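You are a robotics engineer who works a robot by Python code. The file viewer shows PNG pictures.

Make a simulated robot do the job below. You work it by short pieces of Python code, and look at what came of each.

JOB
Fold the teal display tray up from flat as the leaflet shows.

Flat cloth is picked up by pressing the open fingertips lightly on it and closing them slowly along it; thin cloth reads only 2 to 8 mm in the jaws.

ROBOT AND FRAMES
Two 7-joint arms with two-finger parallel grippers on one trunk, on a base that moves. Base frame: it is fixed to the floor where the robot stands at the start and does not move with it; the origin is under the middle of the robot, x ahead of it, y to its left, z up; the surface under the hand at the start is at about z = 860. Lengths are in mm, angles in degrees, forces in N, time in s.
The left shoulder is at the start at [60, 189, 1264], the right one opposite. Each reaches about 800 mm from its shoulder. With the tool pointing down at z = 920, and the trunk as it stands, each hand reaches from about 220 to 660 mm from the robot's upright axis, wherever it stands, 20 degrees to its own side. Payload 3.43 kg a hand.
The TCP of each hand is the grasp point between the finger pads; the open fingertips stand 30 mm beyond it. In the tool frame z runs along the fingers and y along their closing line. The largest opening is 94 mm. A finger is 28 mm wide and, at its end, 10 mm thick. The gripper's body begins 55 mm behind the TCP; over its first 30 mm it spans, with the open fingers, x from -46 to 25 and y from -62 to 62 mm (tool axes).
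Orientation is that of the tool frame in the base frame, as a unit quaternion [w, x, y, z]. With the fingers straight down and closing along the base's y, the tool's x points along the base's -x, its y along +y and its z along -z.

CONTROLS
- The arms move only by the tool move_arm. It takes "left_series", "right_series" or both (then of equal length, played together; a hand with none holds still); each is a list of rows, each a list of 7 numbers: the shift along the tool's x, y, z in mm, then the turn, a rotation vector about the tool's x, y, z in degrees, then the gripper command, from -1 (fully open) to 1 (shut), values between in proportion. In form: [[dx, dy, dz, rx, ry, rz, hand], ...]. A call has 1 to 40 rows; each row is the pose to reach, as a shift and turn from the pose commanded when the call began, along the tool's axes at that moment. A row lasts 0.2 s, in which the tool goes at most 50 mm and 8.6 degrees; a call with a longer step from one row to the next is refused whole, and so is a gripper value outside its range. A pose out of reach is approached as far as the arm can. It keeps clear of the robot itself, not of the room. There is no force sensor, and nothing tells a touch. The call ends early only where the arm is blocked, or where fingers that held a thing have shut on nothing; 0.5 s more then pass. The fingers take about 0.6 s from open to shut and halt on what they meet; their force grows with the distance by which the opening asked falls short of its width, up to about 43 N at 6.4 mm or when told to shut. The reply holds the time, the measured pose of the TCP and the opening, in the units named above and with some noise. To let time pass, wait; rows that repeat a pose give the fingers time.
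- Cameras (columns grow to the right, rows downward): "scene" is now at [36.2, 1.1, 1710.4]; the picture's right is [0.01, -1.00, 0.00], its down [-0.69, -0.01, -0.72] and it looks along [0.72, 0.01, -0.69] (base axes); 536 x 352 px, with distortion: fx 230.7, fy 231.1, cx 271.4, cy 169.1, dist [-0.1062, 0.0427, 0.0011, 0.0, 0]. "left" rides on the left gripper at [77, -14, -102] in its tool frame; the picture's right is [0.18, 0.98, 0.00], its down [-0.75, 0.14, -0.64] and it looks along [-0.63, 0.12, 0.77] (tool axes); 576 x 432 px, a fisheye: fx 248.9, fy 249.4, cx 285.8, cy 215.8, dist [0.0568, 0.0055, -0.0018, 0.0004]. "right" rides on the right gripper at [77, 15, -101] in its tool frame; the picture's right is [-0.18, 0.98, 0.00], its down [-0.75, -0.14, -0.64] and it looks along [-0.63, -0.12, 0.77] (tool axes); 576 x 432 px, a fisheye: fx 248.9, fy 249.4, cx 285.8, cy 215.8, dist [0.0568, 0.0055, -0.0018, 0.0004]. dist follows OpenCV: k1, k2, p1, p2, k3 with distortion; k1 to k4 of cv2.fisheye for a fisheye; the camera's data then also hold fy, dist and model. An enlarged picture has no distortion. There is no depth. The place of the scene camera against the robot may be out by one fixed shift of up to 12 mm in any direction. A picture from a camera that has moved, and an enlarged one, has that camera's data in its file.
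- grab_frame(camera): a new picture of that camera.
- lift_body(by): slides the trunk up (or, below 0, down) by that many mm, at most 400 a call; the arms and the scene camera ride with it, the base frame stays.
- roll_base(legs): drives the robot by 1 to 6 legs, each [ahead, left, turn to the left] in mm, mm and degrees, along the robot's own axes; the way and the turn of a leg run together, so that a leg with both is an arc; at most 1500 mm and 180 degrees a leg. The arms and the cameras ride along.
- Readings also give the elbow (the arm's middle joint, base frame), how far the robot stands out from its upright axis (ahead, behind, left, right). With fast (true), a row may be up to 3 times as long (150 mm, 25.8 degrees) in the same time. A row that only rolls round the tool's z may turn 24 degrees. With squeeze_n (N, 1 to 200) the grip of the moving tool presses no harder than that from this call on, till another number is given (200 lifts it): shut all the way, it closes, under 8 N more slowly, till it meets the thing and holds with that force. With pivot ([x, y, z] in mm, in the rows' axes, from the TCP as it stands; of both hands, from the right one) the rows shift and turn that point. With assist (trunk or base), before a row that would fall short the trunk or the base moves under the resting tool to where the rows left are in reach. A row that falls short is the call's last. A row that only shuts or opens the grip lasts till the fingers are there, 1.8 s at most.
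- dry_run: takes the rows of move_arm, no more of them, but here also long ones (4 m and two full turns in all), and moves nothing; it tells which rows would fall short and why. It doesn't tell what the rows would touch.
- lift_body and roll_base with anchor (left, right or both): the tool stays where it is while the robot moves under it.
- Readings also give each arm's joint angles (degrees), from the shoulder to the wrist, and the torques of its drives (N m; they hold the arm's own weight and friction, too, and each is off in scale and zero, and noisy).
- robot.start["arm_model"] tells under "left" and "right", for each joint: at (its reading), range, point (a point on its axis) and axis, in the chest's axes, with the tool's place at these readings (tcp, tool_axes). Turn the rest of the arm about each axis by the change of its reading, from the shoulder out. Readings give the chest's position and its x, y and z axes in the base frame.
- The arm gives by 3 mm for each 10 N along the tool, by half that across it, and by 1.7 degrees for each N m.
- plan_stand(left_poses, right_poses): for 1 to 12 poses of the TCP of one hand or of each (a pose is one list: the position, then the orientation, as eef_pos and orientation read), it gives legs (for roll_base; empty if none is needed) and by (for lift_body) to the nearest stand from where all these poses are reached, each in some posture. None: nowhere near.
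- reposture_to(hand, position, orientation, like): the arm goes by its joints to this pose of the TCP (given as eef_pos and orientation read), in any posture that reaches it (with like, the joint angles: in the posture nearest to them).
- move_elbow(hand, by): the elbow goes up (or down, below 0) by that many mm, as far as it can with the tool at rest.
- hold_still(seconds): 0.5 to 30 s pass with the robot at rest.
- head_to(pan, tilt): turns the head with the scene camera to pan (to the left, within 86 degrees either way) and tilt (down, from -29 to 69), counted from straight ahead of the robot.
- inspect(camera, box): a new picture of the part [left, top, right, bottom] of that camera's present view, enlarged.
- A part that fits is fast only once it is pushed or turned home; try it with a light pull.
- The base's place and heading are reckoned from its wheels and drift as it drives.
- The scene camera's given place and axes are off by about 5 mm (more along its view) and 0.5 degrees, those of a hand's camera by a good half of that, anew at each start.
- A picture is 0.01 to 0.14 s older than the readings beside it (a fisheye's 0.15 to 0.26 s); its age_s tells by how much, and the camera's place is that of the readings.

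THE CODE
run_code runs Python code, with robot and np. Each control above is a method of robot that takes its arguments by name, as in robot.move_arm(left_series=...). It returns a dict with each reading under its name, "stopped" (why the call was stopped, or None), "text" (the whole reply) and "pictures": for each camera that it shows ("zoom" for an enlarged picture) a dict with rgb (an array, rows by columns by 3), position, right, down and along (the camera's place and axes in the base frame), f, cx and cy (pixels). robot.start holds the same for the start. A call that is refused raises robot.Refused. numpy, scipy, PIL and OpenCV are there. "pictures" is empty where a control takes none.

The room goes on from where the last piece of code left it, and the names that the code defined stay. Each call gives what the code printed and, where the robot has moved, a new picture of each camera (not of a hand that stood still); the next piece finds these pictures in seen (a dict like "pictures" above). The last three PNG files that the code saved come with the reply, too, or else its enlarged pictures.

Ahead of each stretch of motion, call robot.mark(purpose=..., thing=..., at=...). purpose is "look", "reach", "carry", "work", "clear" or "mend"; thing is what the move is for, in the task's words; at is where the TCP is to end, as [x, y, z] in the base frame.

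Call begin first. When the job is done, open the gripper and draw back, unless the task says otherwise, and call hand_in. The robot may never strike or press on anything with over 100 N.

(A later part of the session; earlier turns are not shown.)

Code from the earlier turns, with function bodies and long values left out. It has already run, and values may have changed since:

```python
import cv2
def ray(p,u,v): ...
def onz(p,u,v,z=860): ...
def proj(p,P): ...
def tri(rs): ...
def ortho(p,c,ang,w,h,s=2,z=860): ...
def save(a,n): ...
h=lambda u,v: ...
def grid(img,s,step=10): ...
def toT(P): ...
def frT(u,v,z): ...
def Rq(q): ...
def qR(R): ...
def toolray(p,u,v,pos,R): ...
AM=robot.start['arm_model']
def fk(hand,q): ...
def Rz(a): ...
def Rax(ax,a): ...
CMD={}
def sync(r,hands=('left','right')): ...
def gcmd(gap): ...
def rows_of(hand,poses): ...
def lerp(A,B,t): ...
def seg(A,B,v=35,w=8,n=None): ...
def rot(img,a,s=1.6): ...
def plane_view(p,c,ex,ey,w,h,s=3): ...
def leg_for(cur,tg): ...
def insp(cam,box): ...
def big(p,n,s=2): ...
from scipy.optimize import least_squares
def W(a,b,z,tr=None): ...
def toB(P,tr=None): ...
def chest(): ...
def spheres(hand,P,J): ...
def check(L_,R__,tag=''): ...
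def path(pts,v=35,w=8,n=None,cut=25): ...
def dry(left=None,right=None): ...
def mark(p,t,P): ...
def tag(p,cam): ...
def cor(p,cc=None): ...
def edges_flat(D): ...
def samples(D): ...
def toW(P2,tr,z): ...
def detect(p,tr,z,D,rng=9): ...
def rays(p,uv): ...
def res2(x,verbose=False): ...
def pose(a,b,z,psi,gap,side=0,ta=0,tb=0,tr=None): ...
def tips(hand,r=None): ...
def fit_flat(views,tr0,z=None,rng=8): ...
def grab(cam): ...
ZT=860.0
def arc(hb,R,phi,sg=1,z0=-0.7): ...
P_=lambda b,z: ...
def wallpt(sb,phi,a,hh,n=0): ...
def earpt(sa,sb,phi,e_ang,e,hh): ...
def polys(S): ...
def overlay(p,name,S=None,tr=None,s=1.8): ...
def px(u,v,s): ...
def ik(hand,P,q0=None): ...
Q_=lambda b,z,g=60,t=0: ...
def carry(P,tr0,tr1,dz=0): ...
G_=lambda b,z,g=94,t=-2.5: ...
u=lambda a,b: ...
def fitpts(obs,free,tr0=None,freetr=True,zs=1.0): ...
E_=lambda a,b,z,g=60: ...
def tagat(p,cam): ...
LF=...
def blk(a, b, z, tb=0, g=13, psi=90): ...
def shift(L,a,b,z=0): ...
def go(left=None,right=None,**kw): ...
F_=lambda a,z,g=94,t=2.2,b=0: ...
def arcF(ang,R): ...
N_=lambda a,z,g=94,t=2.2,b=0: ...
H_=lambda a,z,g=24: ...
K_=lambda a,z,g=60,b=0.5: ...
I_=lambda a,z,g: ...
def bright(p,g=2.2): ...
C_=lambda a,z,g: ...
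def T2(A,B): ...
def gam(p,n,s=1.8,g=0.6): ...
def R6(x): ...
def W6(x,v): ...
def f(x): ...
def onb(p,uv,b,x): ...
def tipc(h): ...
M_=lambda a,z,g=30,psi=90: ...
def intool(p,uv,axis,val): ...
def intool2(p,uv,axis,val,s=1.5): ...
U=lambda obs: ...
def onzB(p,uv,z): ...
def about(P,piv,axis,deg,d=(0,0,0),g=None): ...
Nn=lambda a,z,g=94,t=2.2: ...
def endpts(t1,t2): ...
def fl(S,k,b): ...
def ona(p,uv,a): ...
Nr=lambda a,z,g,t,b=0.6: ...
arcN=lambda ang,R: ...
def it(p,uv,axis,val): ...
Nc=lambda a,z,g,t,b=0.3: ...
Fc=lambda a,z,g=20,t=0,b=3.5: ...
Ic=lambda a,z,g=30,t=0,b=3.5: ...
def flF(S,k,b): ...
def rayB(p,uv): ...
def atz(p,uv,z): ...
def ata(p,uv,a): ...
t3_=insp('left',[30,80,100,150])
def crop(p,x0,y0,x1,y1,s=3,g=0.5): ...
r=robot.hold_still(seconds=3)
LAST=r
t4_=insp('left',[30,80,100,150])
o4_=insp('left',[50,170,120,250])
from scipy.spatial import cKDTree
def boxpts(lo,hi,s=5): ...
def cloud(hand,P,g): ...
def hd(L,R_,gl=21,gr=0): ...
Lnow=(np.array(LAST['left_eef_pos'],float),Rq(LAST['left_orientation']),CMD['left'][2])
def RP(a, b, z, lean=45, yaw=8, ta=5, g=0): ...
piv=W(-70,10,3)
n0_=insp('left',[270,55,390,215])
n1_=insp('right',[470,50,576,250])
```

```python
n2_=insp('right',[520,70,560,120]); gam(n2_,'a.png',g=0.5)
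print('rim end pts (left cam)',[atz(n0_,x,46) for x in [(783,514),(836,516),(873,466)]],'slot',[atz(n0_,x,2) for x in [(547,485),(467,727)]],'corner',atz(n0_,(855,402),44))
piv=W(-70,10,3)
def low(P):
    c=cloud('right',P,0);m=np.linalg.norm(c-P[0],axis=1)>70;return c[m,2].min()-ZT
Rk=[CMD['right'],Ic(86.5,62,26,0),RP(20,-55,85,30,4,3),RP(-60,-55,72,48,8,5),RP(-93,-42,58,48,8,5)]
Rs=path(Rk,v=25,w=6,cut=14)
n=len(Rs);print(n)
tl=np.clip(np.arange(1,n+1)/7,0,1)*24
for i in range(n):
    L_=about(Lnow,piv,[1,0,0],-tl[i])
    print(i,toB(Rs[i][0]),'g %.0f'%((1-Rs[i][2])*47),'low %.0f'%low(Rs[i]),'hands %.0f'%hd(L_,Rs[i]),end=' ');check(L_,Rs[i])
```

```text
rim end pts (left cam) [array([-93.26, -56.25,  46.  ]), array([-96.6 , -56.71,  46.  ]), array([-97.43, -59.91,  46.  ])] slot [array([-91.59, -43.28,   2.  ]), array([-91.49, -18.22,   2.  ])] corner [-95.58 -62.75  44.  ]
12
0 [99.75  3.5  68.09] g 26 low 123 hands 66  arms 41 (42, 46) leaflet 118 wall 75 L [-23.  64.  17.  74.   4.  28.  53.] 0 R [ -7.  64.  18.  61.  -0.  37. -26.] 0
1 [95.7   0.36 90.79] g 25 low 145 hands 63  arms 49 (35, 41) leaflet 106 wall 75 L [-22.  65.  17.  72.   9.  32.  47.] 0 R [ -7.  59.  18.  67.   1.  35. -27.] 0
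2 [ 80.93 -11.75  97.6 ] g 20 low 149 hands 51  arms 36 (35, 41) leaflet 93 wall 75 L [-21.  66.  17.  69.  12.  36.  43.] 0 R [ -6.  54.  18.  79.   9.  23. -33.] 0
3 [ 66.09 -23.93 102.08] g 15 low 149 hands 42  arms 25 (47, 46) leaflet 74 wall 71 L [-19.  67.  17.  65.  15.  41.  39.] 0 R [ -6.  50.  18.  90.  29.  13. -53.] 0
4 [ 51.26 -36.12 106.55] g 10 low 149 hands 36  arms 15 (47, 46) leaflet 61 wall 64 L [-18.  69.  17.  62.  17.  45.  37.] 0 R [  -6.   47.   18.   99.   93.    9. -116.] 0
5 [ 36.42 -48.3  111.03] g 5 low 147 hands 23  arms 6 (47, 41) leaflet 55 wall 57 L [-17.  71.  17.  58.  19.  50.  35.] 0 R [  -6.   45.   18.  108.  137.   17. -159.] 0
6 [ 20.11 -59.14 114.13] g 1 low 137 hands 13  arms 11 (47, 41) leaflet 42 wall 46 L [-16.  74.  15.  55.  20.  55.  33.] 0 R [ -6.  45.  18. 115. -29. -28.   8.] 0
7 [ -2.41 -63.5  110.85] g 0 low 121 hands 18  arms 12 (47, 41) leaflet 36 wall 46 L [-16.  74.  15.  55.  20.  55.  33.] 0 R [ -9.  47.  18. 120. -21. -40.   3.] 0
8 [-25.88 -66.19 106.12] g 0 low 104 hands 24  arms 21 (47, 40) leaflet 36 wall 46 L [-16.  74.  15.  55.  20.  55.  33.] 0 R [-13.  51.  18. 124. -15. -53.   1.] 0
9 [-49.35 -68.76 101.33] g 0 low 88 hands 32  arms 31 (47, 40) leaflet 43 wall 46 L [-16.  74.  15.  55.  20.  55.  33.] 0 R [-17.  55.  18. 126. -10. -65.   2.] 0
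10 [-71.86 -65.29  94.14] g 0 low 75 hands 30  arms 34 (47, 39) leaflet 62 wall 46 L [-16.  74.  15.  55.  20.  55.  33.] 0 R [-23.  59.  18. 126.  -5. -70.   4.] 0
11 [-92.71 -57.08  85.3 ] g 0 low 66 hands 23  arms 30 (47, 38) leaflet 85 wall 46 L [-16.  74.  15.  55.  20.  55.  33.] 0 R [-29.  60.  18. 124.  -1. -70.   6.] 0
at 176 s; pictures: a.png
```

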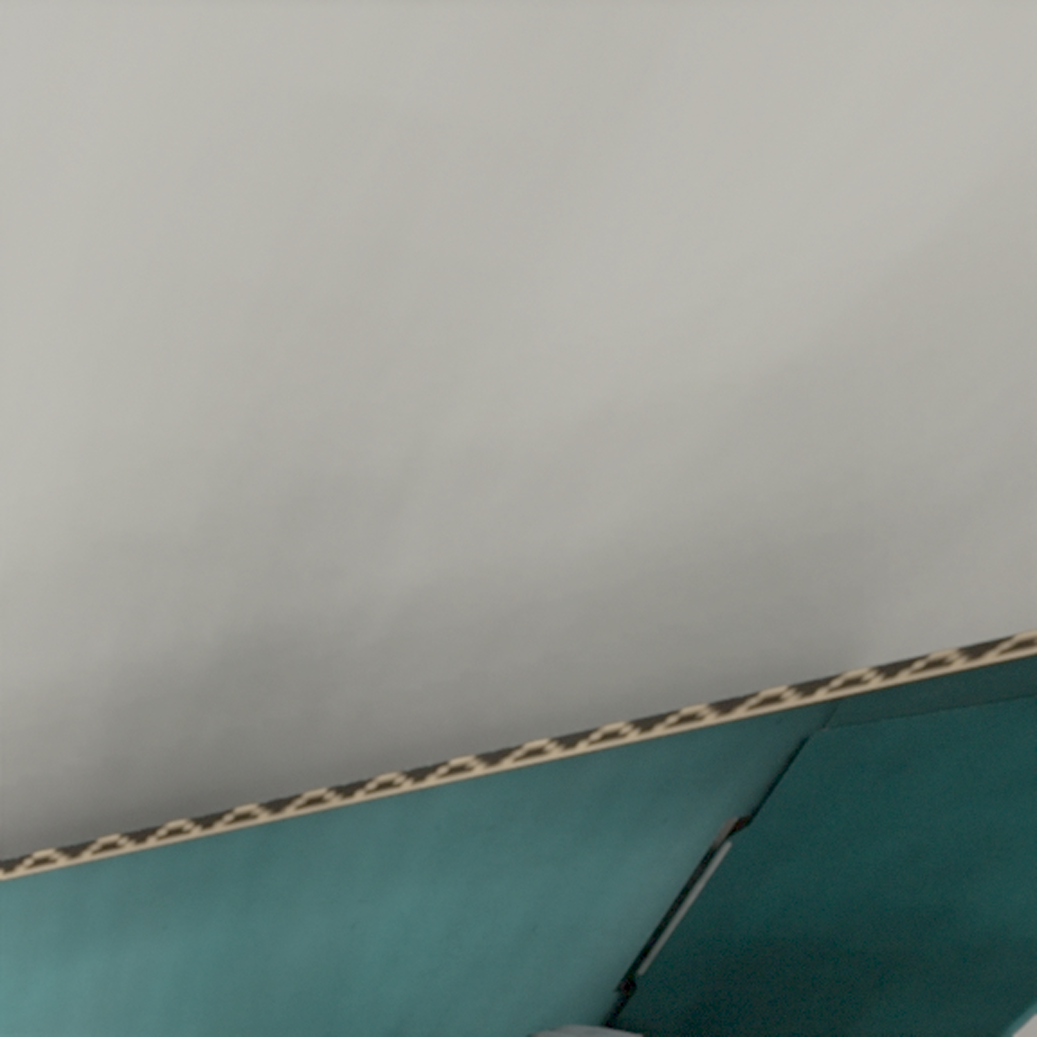

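```python
cp,cR=chest()
def fkP(hand,q,g):
    t,Rr,J=fk(hand,q);return (cp+cR@t,cR@Rr,gcmd(g)),[cp+cR@x for x in J]
Lt=about(Lnow,piv,[1,0,0],-24);ql,_,Jl=ik('left',Lt);SL=spheres('left',Lt,Jl);TL=cKDTree(cloud('left',Lt,21))
PA=Ic(86.5,64,26,0);PB=RP(-93,-42,58,48,8,5)
qa=ik('right',PA)[0];qb=ik('right',PB)[0]
def clr(q,g=10):
    P,J=fkP('right',q,g);b=spheres('right',P,J)
    d=(np.linalg.norm(SL[:32,None,:3]-b[None,:,:3],axis=2)-SL[:32,None,3]-b[None,:,3]).min()
    lf=(np.linalg.norm(b[:,None,:3]-LF[None],axis=2)-b[:,None,3]).min()
    c=cloud('right',P,g)[::3]
    return d,TL.query(c)[0].min(),lf,c[:,2].min()-ZT-47
def curve(x,t):
    c1=qa+(qb-qa)/3+np.r_[x[0],x[1],0,x[2],0,x[3],x[4]];c2=qa+2*(qb-qa)/3+np.r_[x[5],x[6],0,x[7],0,x[8],x[9]]
    return (1-t)**3*qa+3*(1-t)**2*t*c1+3*(1-t)*t*t*c2+t**3*qb
ts=np.linspace(0.1,0.9,9)
def f(x):
    C=np.array([clr(curve(x,t)) for t in ts]);return np.r_[np.maximum(0,np.array([30,30,45,22])-C).ravel(),0.15*x]
s=least_squares(f,np.array([0,-10,0,0,0,0,-10,0,0,0.])+0.1,diff_step=None,max_nfev=25,jac='2-point',x_scale=1);xs=s.x;print(xs)
for t in np.linspace(0,1,13):
    q=curve(xs,t);print(round(t,2),toB(fkP('right',q,0)[0][0]),np.round(clr(q)),q.round())
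```

```text
[-2.87 -6.89 -5.26 -0.26 -2.62 22.04 -6.36 -9.65 -4.15 -4.55]
0.0 [99.5   3.47 93.98] [ 76.  68. 106.  17.] [ -7.  60.  18.  64.  -0.  39. -26.]
0.08 [90.13 24.9  96.21] [ 58.  56. 125.  18.] [ -9.  58.  18.  67.  -0.  30. -24.]
0.17 [86.04 40.58 98.67] [ 49.  48. 135.  20.] [-10.  57.  18.  71.  -0.  20. -22.]
0.25 [ 85.58  50.87 101.01] [ 44.  45. 137.  23.] [-10.  56.  18.  75.  -0.  11. -20.]
0.33 [ 86.68  56.06 102.82] [ 44.  44. 131.  25.] [-10.  55.  18.  79.  -0.   2. -17.]
0.42 [ 86.96  56.53 103.73] [ 44.  42. 121.  25.] [-10.  55.  18.  84.  -0.  -8. -15.]
0.5 [ 84.02  52.75 103.44] [ 45.  39. 111.  25.] [-10.  55.  18.  88.  -0. -17. -13.]
0.58 [ 75.58  45.23 101.81] [ 45.  31. 102.  24.] [-11.  55.  18.  93.  -0. -26. -10.]
0.67 [59.68 34.28 98.91] [45. 19. 95. 22.] [-12.  56.  18.  98.  -0. -36.  -7.]
0.75 [34.93 19.79 95.05] [49.  1. 90. 20.] [-14.  56.  18. 104.  -0. -44.  -4.]
0.83 [ 0.71  0.96 90.85] [63.  1. 87. 17.] [-18.  57.  18. 110.  -1. -53.  -1.]
0.92 [-42.5  -23.87  87.21] [67.  1. 84. 12.] [-22.  59.  18. 117.  -1. -62.   3.]
1.0 [-92.7  -57.1   85.29] [45. 23. 85.  9.] [-29.  60.  18. 124.  -1. -70.   6.]
at 176 s; pictures: none, as the robot has not moved
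```

```python
from scipy.optimize import brentq, minimize_scalar
def plan(keys,v=22,w=5.5):
    Rs=path(keys,v=v,w=w,cut=25);q=qa.copy()
    for i,P in enumerate(Rs):
        q,e,J=ik('right',P,q);g=(1-P[2])*47
        b=spheres('right',P,J)
        d=(np.linalg.norm(SL[:,None,:3]-b[None,:,:3],axis=2)-SL[:,None,3]-b[None,:,3]).min()
        lf=(np.linalg.norm(b[:,None,:3]-LF[None],axis=2)-b[:,None,3]);k=lf.min(1).argmin()
        print(i,toB(P[0]).round(),'arms %.0f hands %.0f leaflet %.0f(%d)'%(d,TL.query(cloud('right',P,g))[0].min(),lf.min(),k),q.round())
    return Rs
Rs=plan([PA,RP(55,-30,68,20,0,-6),RP(0,-50,68,40,2,-3),RP(-55,-50,66,49,6,3),PB])
```

```text
0 [87. -5. 95.] arms 44 hands 55 leaflet 103(47) [ -7.  55.  18.  75.   2.  27. -28.]
1 [ 75. -14.  97.] arms 31 hands 45 leaflet 87(47) [ -8.  52.  18.  85.   6.  15. -31.]
2 [ 63. -22.  98.] arms 16 hands 39 leaflet 73(47) [ -8.  50.  18.  93.  33.   4. -58.]
3 [ 50. -31.  98.] arms 2 hands 25 leaflet 63(47) [  -9.   43.   28.   94.  148.    7. -172.]
4 [ 37. -39.  98.] arms -6 hands 12 leaflet 59(47) [  -9.   27.   57.   80.  149.   10. -172.]
5 [ 23. -47.  98.] arms -5 hands 2 leaflet 55(31) [  -9.   17.   74.   72.  150.   15. -172.]
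6 [  8. -54.  97.] arms 3 hands 6 leaflet 41(30) [ -10.    9.   88.   66.  151.   20. -172.]
7 [-10. -60.  96.] arms 15 hands 16 leaflet 32(30) [ -11.    5.   95.   65.  154.   27. -172.]
8 [-31. -63.  95.] arms 23 hands 23 leaflet 31(30) [ -13.    6.   95.   68.  158.   34. -172.]
9 [-52. -64.  93.] arms 29 hands 27 leaflet 37(29) [ -17.    8.   95.   70.  164.   41. -172.]
10 [-73. -62.  89.] arms 31 hands 26 leaflet 44(29) [ -20.    9.   95.   70.  164.   43. -170.]
11 [-93. -57.  85.] arms 30 hands 23 leaflet 56(29) [ -23.   10.   95.   68.  164.   41. -166.]
at 176 s; pictures: none, as the robot has not moved
```

```python
LB=np.array([toB(p) for p in LF]);print(LB.min(0),LB.max(0),LB[LB[:,0].argmin()],LB[LB[:,1].argmax()])
from scipy.interpolate import CubicSpline
Q0=np.array([[-6,52,18,86,0,16,-24],[-5,46,18,108,-4,-16,-20],[-9,48,18,121,-18,-44,2],[-18,55,18,126,-10,-66,2.]])
idx=[0,1,3,4,5,6];kt=np.linspace(0,1,6)
def spl(x):
    Q=Q0.copy();Q[:,idx]+=x.reshape(4,6);return CubicSpline(kt,np.vstack([qa,Q,qb]),bc_type='natural')
ts=np.linspace(0.08,0.92,13)
def f(x):
    S=spl(x);C=np.array([clr(S(t),6) for t in ts])
    return np.r_[np.maximum(0,np.array([30,28,45,16])-C).ravel(),0.1*x,0.004*S(kt[1:-1],2).ravel()]
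s=least_squares(f,np.full(24,0.5),max_nfev=25);S=spl(s.x)
for t in np.linspace(0,1,17):
    q=S(t);print(round(t,2),toB(fkP('right',q,0)[0][0]).round(),np.round(clr(q)),q.round())
```

```text
[   2.85 -395.45    0.  ] [448.01 -36.38 270.  ] [   2.85 -276.32  270.  ] [360.18 -36.38 270.  ]
0.0 [99.  3. 94.] [ 76.  68. 106.  17.] [ -7.  60.  18.  64.  -0.  39. -26.]
0.06 [102.  -4.  97.] [ 80.  70. 100.  20.] [ -6.  57.  18.  71.  -0.  31. -25.]
0.12 [103. -13. 101.] [84. 73. 93. 23.] [ -5.  53.  18.  78.  -0.  22. -23.]
0.19 [102. -24. 106.] [89. 76. 78. 28.] [ -5.  50.  18.  86.  -0.  14. -21.]
0.25 [ 98. -36. 110.] [95. 73. 63. 32.] [ -5.  48.  18.  93.  -1.   6. -19.]
0.31 [ 90. -49. 114.] [100.  67.  50.  36.] [ -5.  46.  18. 100.  -2.  -3. -16.]
0.38 [ 78. -60. 118.] [104.  57.  44.  39.] [ -5.  44.  18. 107.  -3. -11. -13.]
0.44 [ 60. -69. 120.] [106.  43.  48.  42.] [ -6.  43.  18. 113.  -5. -19. -11.]
0.5 [ 37. -75. 122.] [107.  28.  48.  44.] [ -8.  43.  18. 118.  -7. -27.  -8.]
0.56 [ 13. -79. 122.] [109.  26.  46.  45.] [-10.  43.  18. 123.  -8. -34.  -5.]
0.62 [-12. -80. 121.] [110.  28.  45.  45.] [-13.  44.  18. 126.  -9. -41.  -2.]
0.69 [-35. -79. 119.] [110.  29.  46.  42.] [-16.  46.  18. 128.  -9. -48.   0.]
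0.75 [-55. -77. 115.] [94. 31. 50. 38.] [-19.  48.  18. 128.  -9. -53.   2.]
0.81 [-70. -73. 109.] [79. 34. 57. 33.] [-22.  51.  18. 128.  -7. -58.   4.]
0.88 [-81. -68. 102.] [66. 32. 66. 26.] [-24.  54.  18. 127.  -6. -63.   5.]
0.94 [-88. -62.  94.] [55. 27. 76. 18.] [-27.  57.  18. 126.  -3. -66.   6.]
1.0 [-93. -57.  85.] [45. 23. 85.  9.] [-29.  60.  18. 124.  -1. -70.   6.]
at 176 s; pictures: none, as the robot has not moved
```

```python
piv=W(-70,10,3.5);Lc0=CMD['left'];off=Lc0[0]-Lnow[0]
def Ltilt(t):
    A=about(Lnow,piv,[1,0,0],-t);B=about(Lc0,piv,[1,0,0],-t);return (A[0]+off,B[1],Lc0[2])
Ls=[Ltilt(t) for t in (2,5.5,9.5,13.5,17,20,21.5)]
Rs=[Ic(86.5,28,26,0),Ic(86.5,46,26,0),Ic(86.5,62,26,0)]+[fkP('right',S(t),g)[0] for t,g in ((0.05,26),(0.11,15),(0.17,5),(0.22,0))]
if dry(left=Ls,right=Rs):
    mark('reach','near rim of the tray',Rs[-1])
    r=go(left=Ls,right=Rs)
    print(tips('left'),r['left_elbow'])
    a_=insp('scene',[245,195,335,272]); gam(a_,'a.png')
    b_=insp('left',[270,55,430,215]); gam(b_,'b.png',g=0.5)
```

```text
dry: every row is in reach
left [711.0, 86.0, 894.7] err [ 0.07 -5.03 12.85] [-0.75 -0.38  0.03] gap 20.9 q [-16.6, 74.4, 9.9, 62.3, 19.2, 50.7, 34.3] tau [1.7, -0.92, 1.38, 1.15, -1.15, -3.29, 0.15]
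right [680.9, -85.4, 967.4] err [-1.07  0.48 -0.77] [ 0.1  -0.05  0.34] gap 0.1 q [-4.5, 43.1, 29.2, 83.0, 0.8, 11.3, -21.9] tau [0.13, -13.16, -7.26, -3.81, -0.06, -0.12, 0.03]
t 178.1 chest [295.7, 297.4, 1266.7]
[array([-80.55,   0.72,   7.02]), array([-59.66,   0.4 ,   6.45])] [661.2, 213.3, 1291.3]
at 178 s; pictures: scene, right, left, a.png, b.png
```

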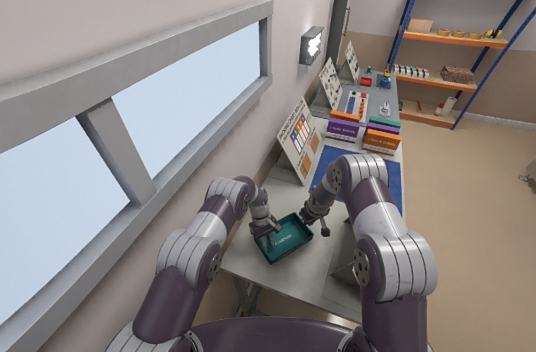

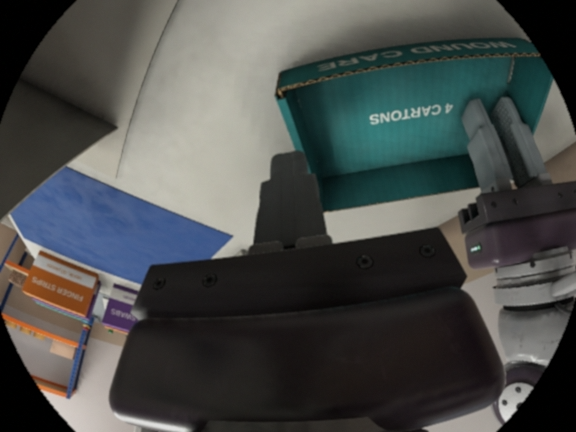

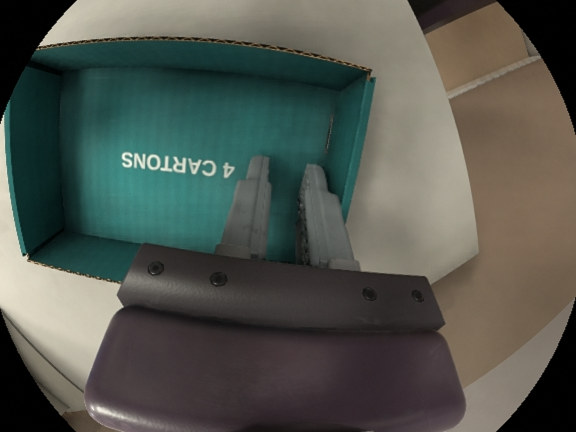

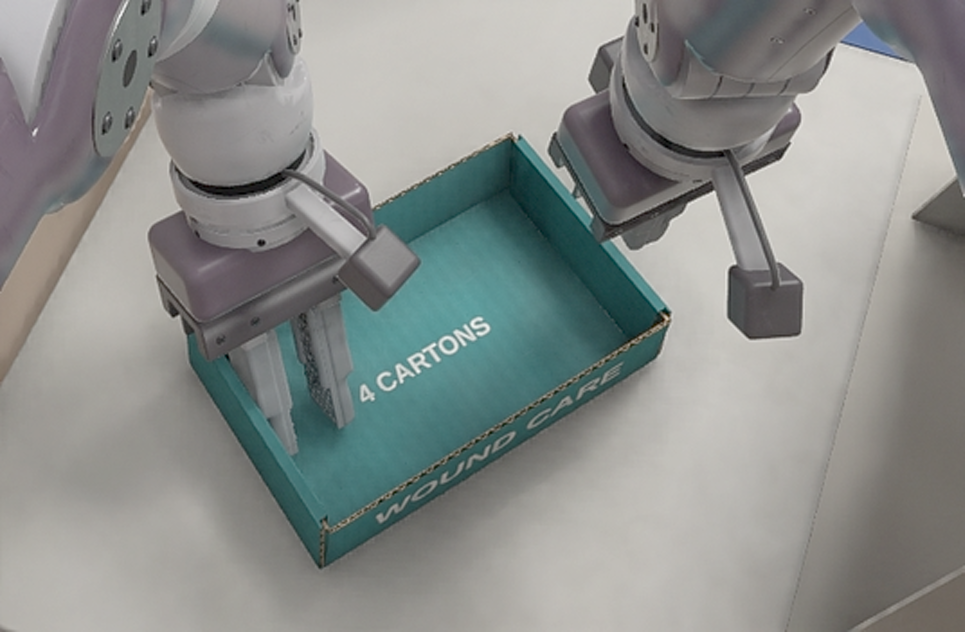

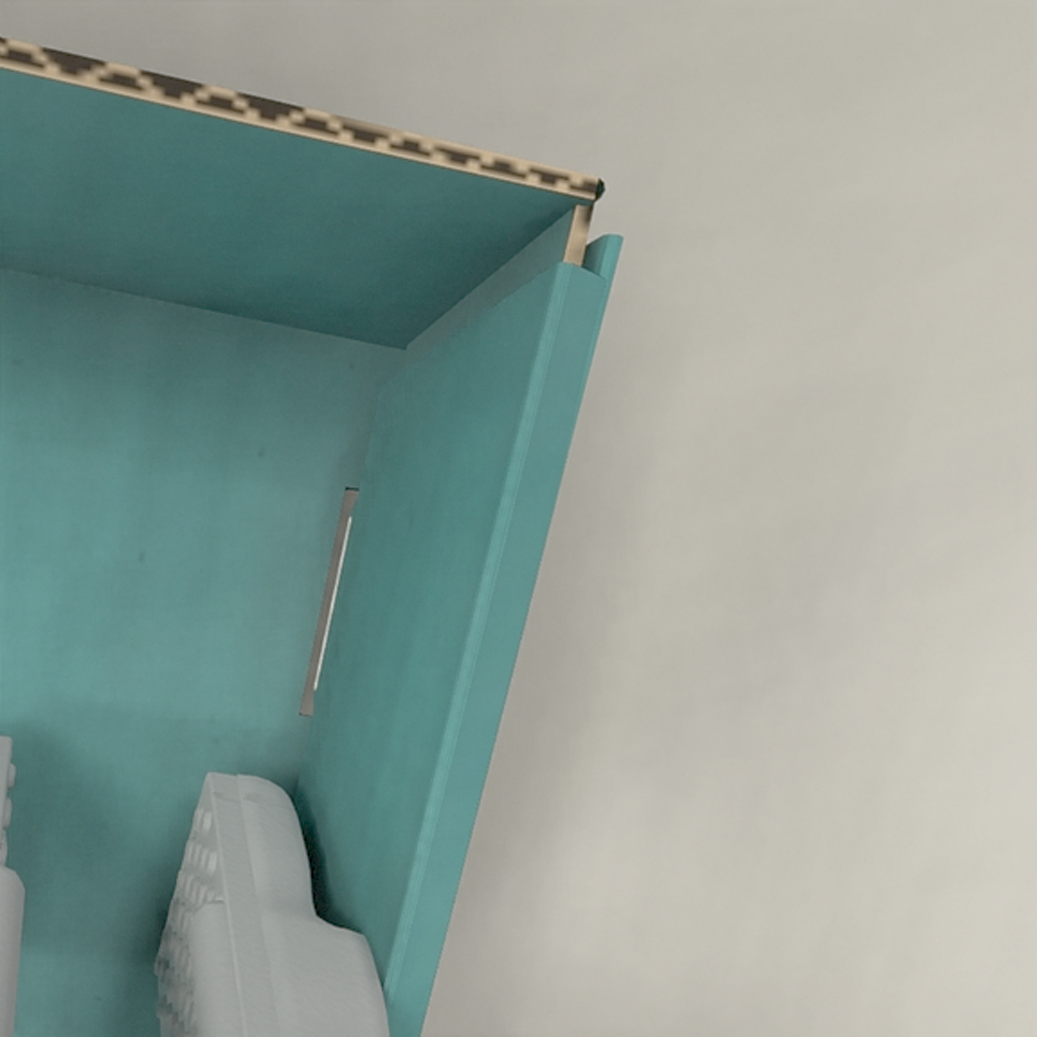

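```python
Lt=(np.array(LAST['left_eef_pos'],float),Rq(LAST['left_orientation']),CMD['left'][2])
ql,_,Jl=ik('left',Lt);SL=spheres('left',Lt,Jl);TL=cKDTree(cloud('left',Lt,21))
PB2=RP(-93,-42,57,51,8,5)
tt=np.linspace(0.22,1,14)[1:];Rs=[]
for t in tt:
    P=fkP('right',S(t),0)[0];k=np.clip((t-0.3)/0.25,0,1)
    tipw=P[0]+P[1]@[10.4,0,29.4]
    Rs.append(about(P,tipw,[1,0,0],3*k*(0.6+0.4*t)))
Rs[-1]=PB2
for i,P in enumerate(Rs):
    o=[]
    for q3 in (18,35,55):
        q0=S(tt[i]);q0[2]=q3;q,e,J=ik('right',P,q0);b=spheres('right',P,J)
        d=(np.linalg.norm(SL[:32,None,:3]-b[None,:,:3],axis=2)-SL[:32,None,3]-b[None,:,3]).min()
        lf=(np.linalg.norm(b[:,None,:3]-LF[None],axis=2)-b[:,None,3]).min();o.append((round(d),round(lf),round(q[4])))
    print(i,toB(P[0]).round(),'hands %.0f'%TL.query(cloud('right',P,0))[0].min(),o)
dry(right=Rs)
```

```text
0 [ 95. -42. 112.] hands 69 [(91, 56, 0), (91, 56, 0), (91, 56, 0)]
1 [ 85. -54. 116.] hands 62 [(95, 46, -5), (95, 46, -9), (95, 46, -164)]
2 [ 71. -64. 119.] hands 51 [(99, 43, -6), (99, 43, -7), (99, 43, -14)]
3 [ 52. -72. 121.] hands 36 [(102, 46, -7), (102, 46, -8), (102, 46, -11)]
4 [ 30. -78. 122.] hands 21 [(105, 40, -8), (105, 40, -9), (105, 40, -12)]
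5 [  6. -81. 122.] hands 25 [(107, 37, -9), (107, 37, -10), (107, 37, -12)]
6 [-18. -81. 121.] hands 24 [(110, 37, -10), (110, 37, -10), (110, 37, -12)]
7 [-40. -80. 118.] hands 26 [(102, 39, -10), (107, 39, -10), (113, 39, -11)]
8 [-58. -77. 113.] hands 28 [(87, 45, -9), (93, 45, -9), (104, 45, -10)]
9 [-72. -74. 108.] hands 31 [(74, 53, -8), (80, 53, -8), (93, 53, -9)]
10 [-81. -69. 101.] hands 30 [(62, 63, -6), (70, 63, -6), (82, 62, -6)]
11 [-88. -63.  93.] hands 25 [(51, 73, -4), (60, 72, -4), (74, 71, -4)]
12 [-93. -58.  83.] hands 22 [(37, 85, 0), (48, 84, 0), (64, 82, 0)]
dry: every row is in reach
at 178 s; pictures: scene
```

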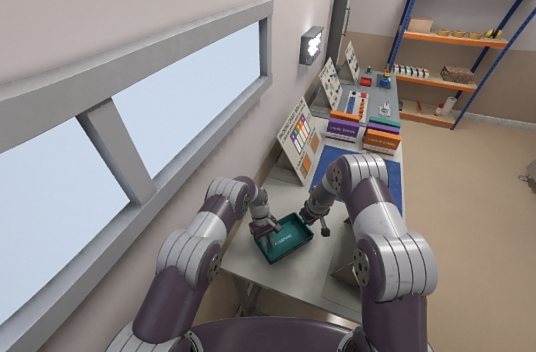

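```python
p=insp('scene',[290,170,430,330]);im=cv2.resize(p['rgb'],None,fx=1.8,fy=1.8)
for x in (proj(cor(p),LF)+.5)*1.8: cv2.circle(im,(int(x[0]),int(x[1])),1,(255,0,0),-1)
save(im,'a.png')
p=grab('right');p['cam']='right';im=cv2.resize(bright(p)['rgb'],None,fx=1.8,fy=1.8)
for x in (proj(cor(p),LF)+.5)*1.8:
    if np.all(np.abs(x)<5000): cv2.circle(im,(int(x[0]),int(x[1])),2,(255,0,0),-1)
save(im,'b.png')
```

```text
at 178 s; pictures: a.png, b.png
```

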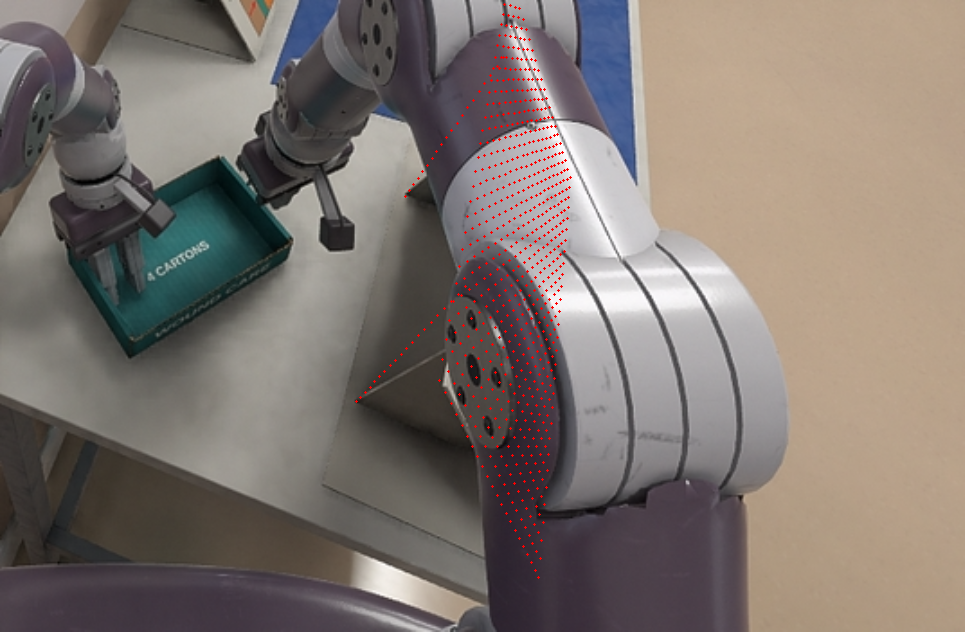

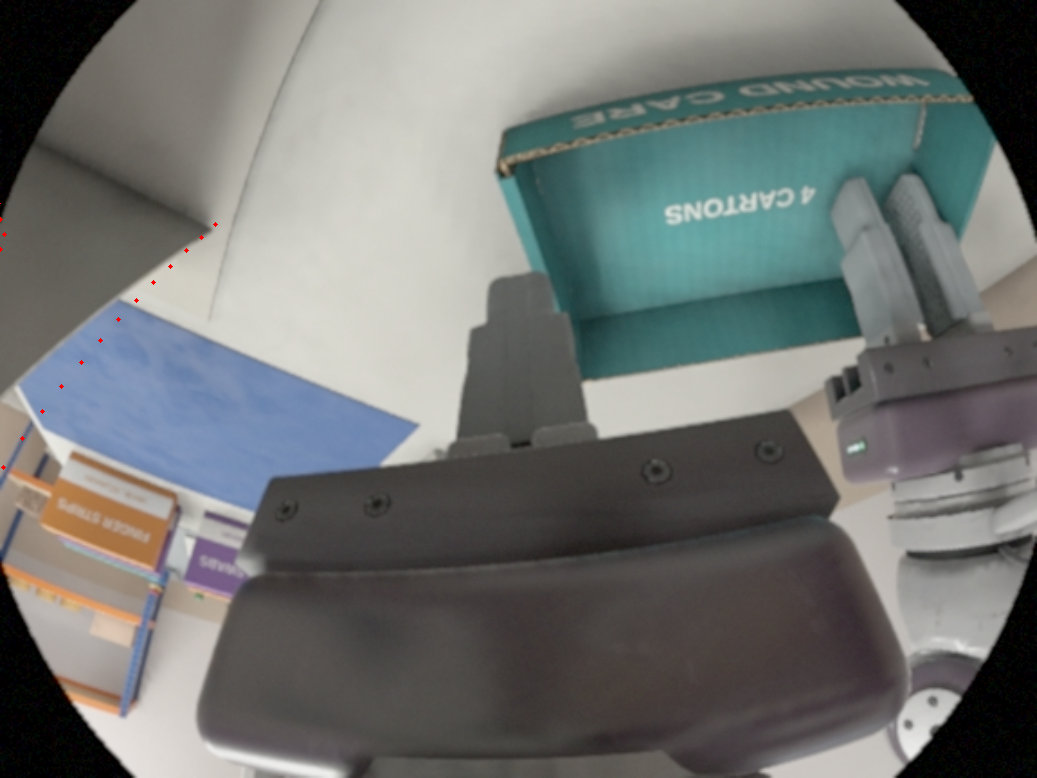

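```python
mark('reach','near rim of the tray',Rs[-1])
r=go(right=Rs)
print(tips('right'),tips('left'))
a_=insp('scene',[245,205,325,285]); gam(a_,'a.png')
b_=insp('left',[270,40,430,200]); gam(b_,'b.png',g=0.5)
c_=insp('right',[220,70,360,230]); gam(c_,'c.png',g=0.5)
```

```text
left [711.1, 86.1, 894.7] err [ 0.17 -4.93 12.85] [-0.88 -0.38 -0.06] gap 20.9 q [-16.6, 74.4, 9.8, 62.1, 19.3, 50.8, 34.2] tau [1.94, -0.72, 1.39, 1.34, -1.15, -2.84, 0.15]
right [636.9, 104.1, 943.6] err [-2.69 -0.51  0.12] [-0.05 -0.23  0.31] gap 0.1 q [-28.9, 37.5, 58.6, 97.8, -0.1, -65.3, 6.2] tau [-0.06, -10.5, -4.56, 0.23, 0.08, -0.79, 0.07]
t 181.4 chest [295.7, 297.9, 1266.7]
[array([-91.2 , -37.78,  64.89]), array([-91.1 , -37.8 ,  64.88])] [array([-80.6 ,   0.84,   7.  ]), array([-59.7 ,   0.49,   6.48])]
at 181 s; pictures: scene, right, a.png, b.png, c.png
```

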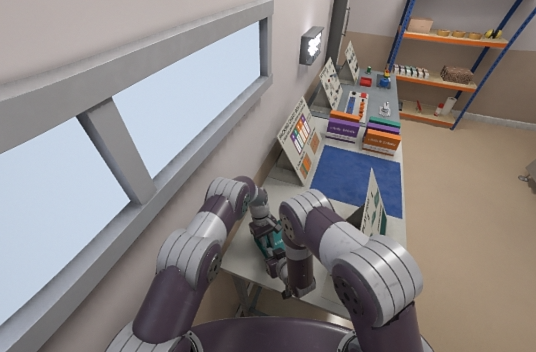

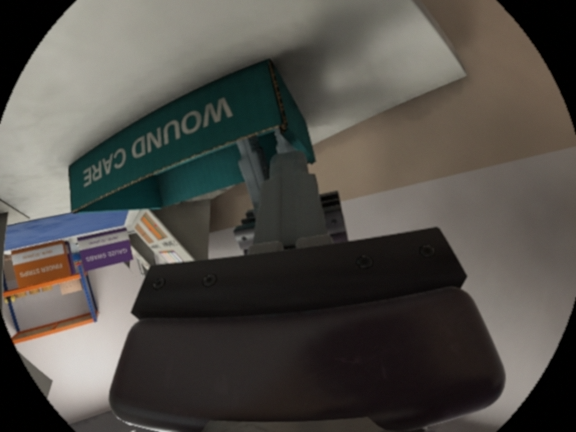

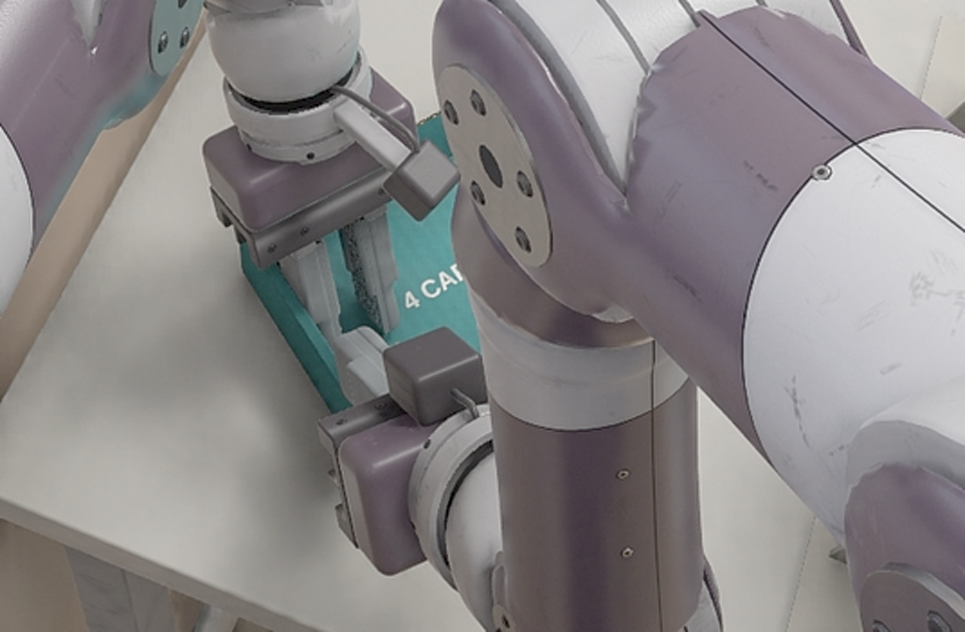

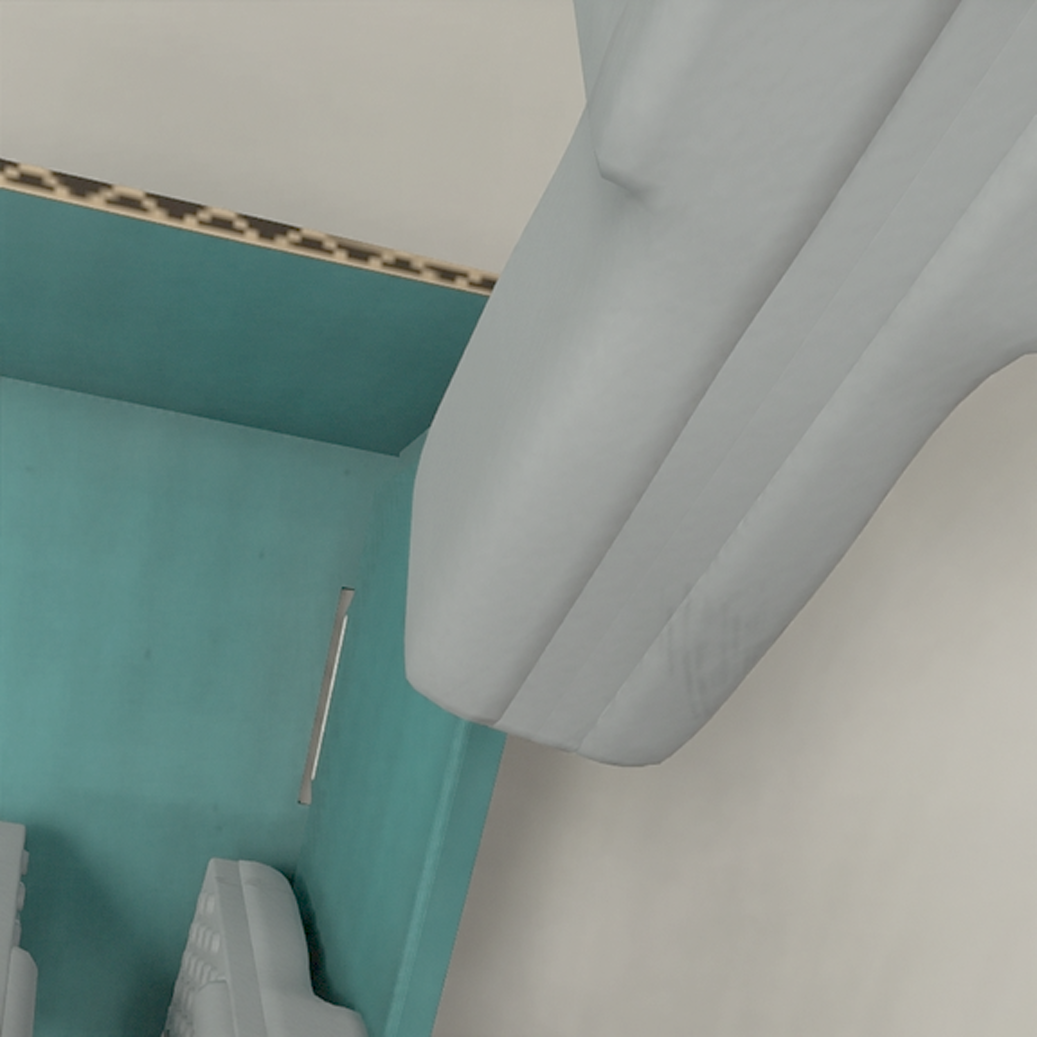

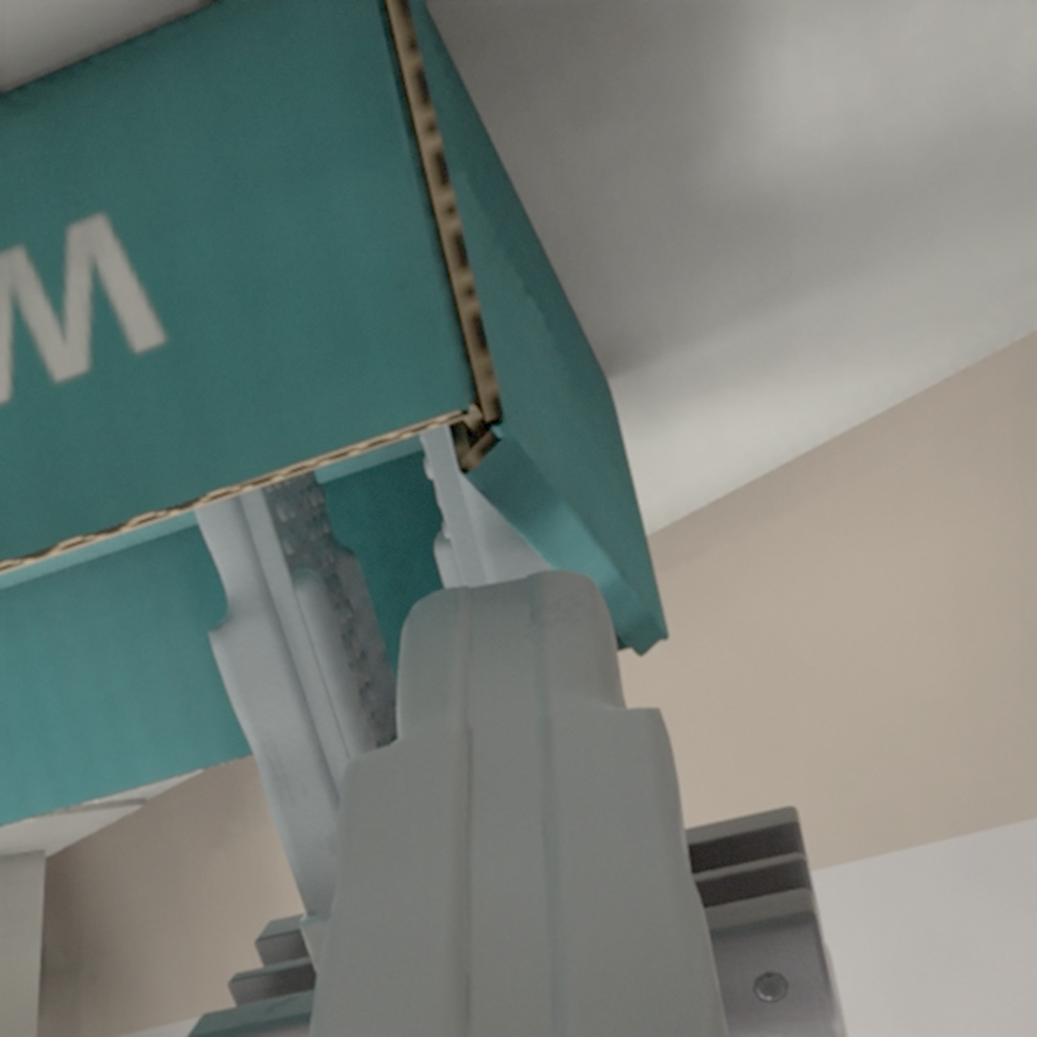

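```python
def atb(p,uv,b):
    o,d=rayB(p,uv);return o+d*(b-o[1])/d[1]
print('seam tip',atb(c_,(497,582),-43.5),'tip ends',atb(c_,(440,590),-44.5),atb(c_,(560,570),-42.5))
print('rim end inner/outer',atb(c_,(468,474),-56.5),atb(c_,(497,437),-56.5),atb(c_,(499,423),-60))
print('far end of rim',atb(c_,(640,655),56.5),atb(c_,(667,637),60))
print('corner bottom',atb(c_,(608,378),60))
print(toB(CMD['right'][0]+CMD['right'][1]@[10.4,0,29.4]),toB(np.array(LAST['right_eef_pos'])+Rq(LAST['right_orientation'])@[10.4,0,29.4]))
```

```text
seam tip [-94.68 -43.5   54.12] tip ends [-89.14 -44.5   53.49] [-100.85  -42.5    54.54]
rim end inner/outer [-96.83 -56.5   47.4 ] [-100.13  -56.5    45.08] [-101.15  -60.     45.2 ]
far end of rim [-96.38  56.5   47.71] [-101.07   60.     45.45]
corner bottom [-101.44   60.      1.24]
[-93. -42.  57.] [-92.75 -44.62  57.18]
at 181 s; pictures: none, as the robot has not moved
```

```python
RQ=lambda a,z,b=-41:RP(a,b,z,51,8,5)
S_=[RQ(-91.8,53),RQ(-91.5,49.5),RQ(-91.5,46),RQ(-91.5,42.5),RQ(-91.5,39)]
mark('work','near inner wall of the tray',RQ(-91.5,48))
r=go(right=S_)
print(tips('right'),tips('left'))
a_=insp('scene',[245,205,325,285]); gam(a_,'a.png')
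b_=insp('left',[300,95,370,165]); gam(b_,'b.png',g=0.5)
c_=insp('right',[255,120,325,190]); gam(c_,'c.png',g=0.5)
```

```text
left [710.9, 86.2, 894.7] err [-0.03 -4.83 12.85] [-1.01 -0.74 -0.16] gap 20.9 q [-16.6, 74.4, 9.9, 62.2, 19.3, 50.4, 34.2] tau [1.16, -1.42, 2.05, 1.9, -1.12, -2.19, 0.17]
right [638.1, 103.1, 931.6] err [-2.6  -0.09  6.12] [-0.03 -1.25  0.16] gap 0.1 q [-28.2, 43.4, 54.6, 98.1, -0.7, -68.4, 6.1] tau [-0.52, -4.24, -0.72, 2.4, -0.11, 1.62, 0.02]
t 182.8 chest [294.5, 298.3, 1267.1]
[array([-90.04, -36.33,  53.31]), array([-89.94, -36.35,  53.3 ])] [array([-80.65,   0.84,   6.9 ]), array([-59.76,   0.45,   6.43])]
at 183 s; pictures: scene, right, a.png, b.png, c.png
```

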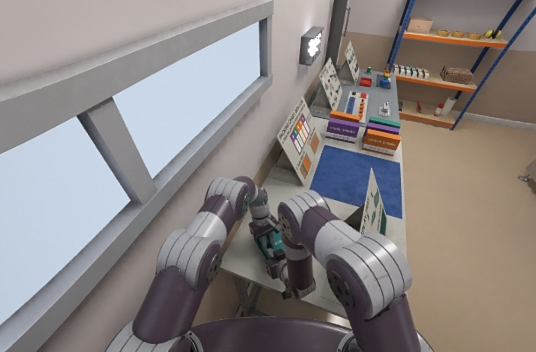

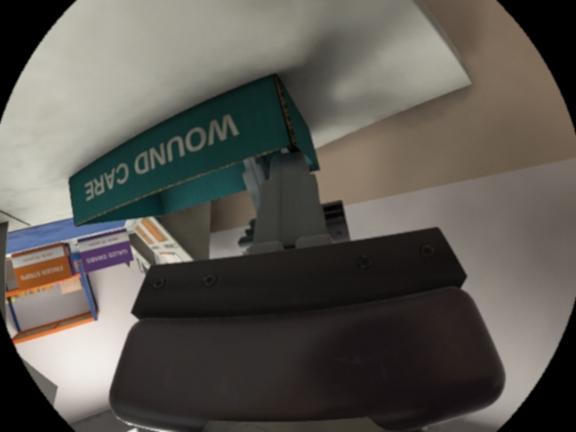

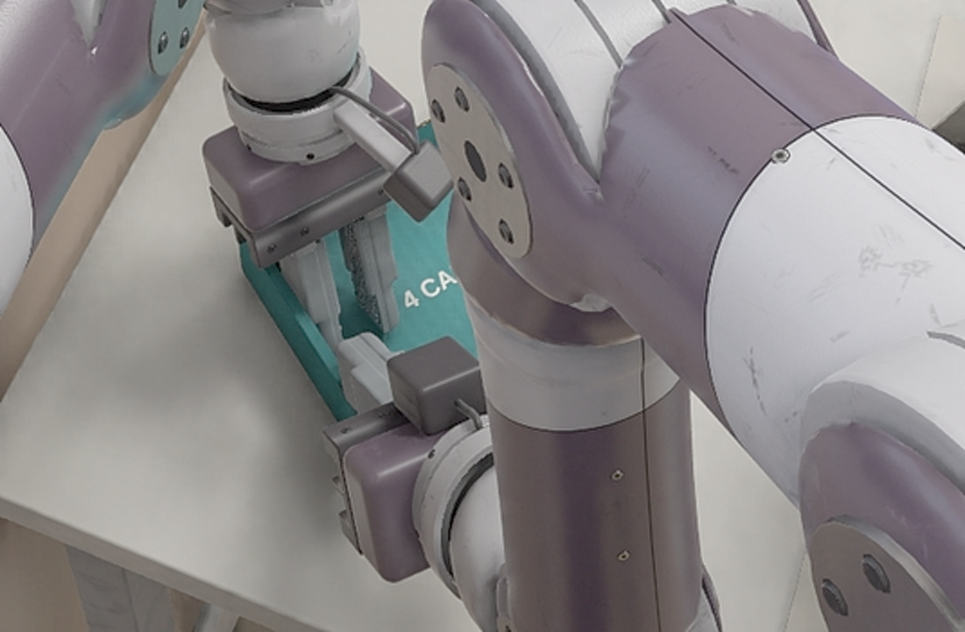

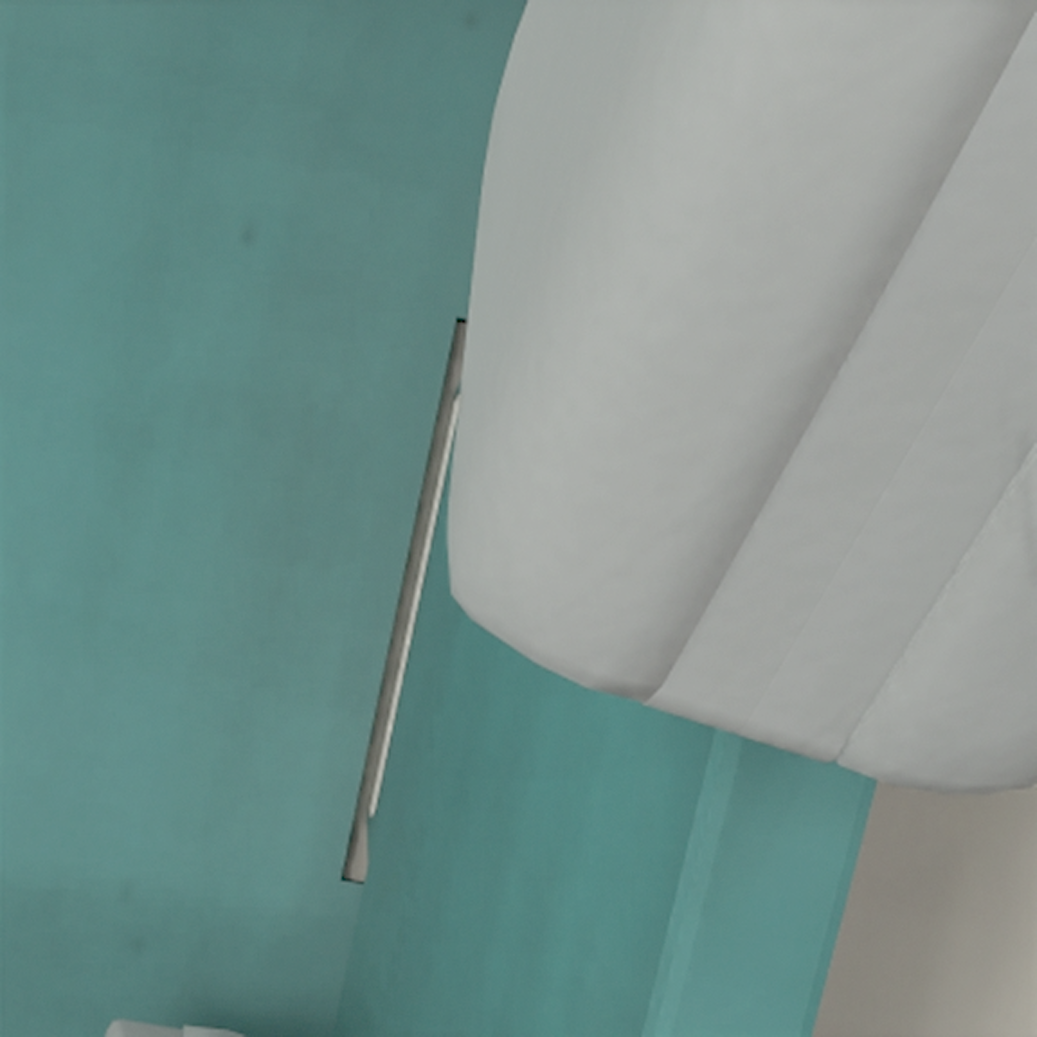

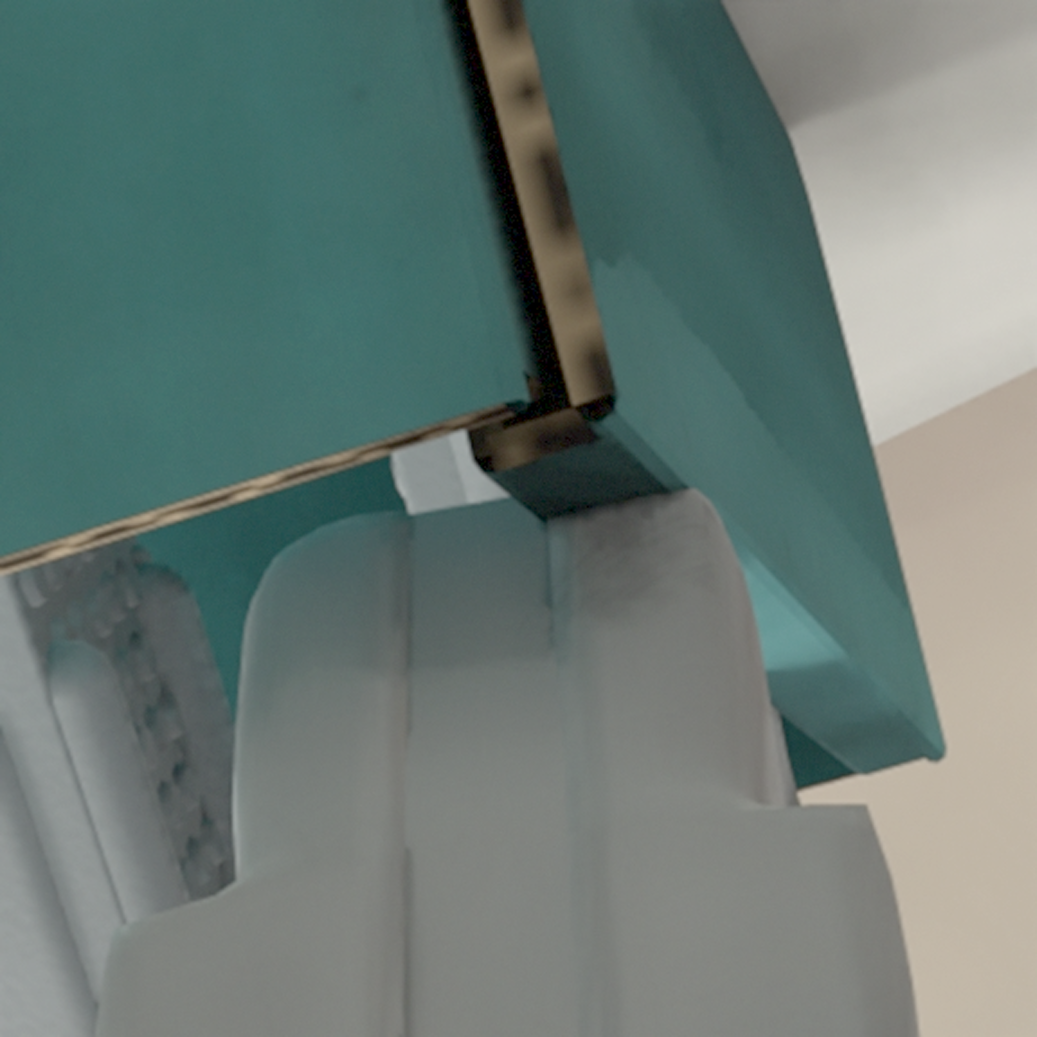

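```python
c0_=insp('right',[270,135,310,170]); gam(c0_,'a.png',g=0.5)
S_=[RQ(-91.5,36),RQ(-91.5,33)]
mark('work','near inner wall of the tray',RQ(-91.5,47))
r=go(right=S_)
print(tips('right'),tips('left'))
b1_=insp('left',[300,95,370,165]); gam(b1_,'b.png',g=0.5)
c1_=insp('right',[270,135,310,170]); gam(c1_,'c.png',g=0.5)
```

```text
left [710.9, 86.2, 894.7] err [-0.03 -4.83 12.85] [-1.   -0.86 -0.16] gap 20.9 q [-16.5, 74.7, 9.8, 61.9, 19.2, 50.4, 34.2] tau [-0.67, -0.85, 2.19, 2.06, -0.81, -0.9, 0.24]
right [638.5, 103.0, 931.2] err [-2.2  -0.19 11.72] [ 0.   -1.91  0.03] gap 0.1 q [-28.2, 44.1, 54.8, 97.5, -0.7, -69.3, 6.2] tau [-0.69, 0.38, 2.08, 3.42, -0.78, 3.51, -0.03]
t 183.3 chest [292.3, 298.4, 1268.9]
[array([-89.85, -35.74,  53.19]), array([-89.75, -35.75,  53.18])] [array([-80.65,   0.89,   6.88]), array([-59.76,   0.51,   6.41])]
at 184 s; pictures: scene, a.png, b.png, c.png
```

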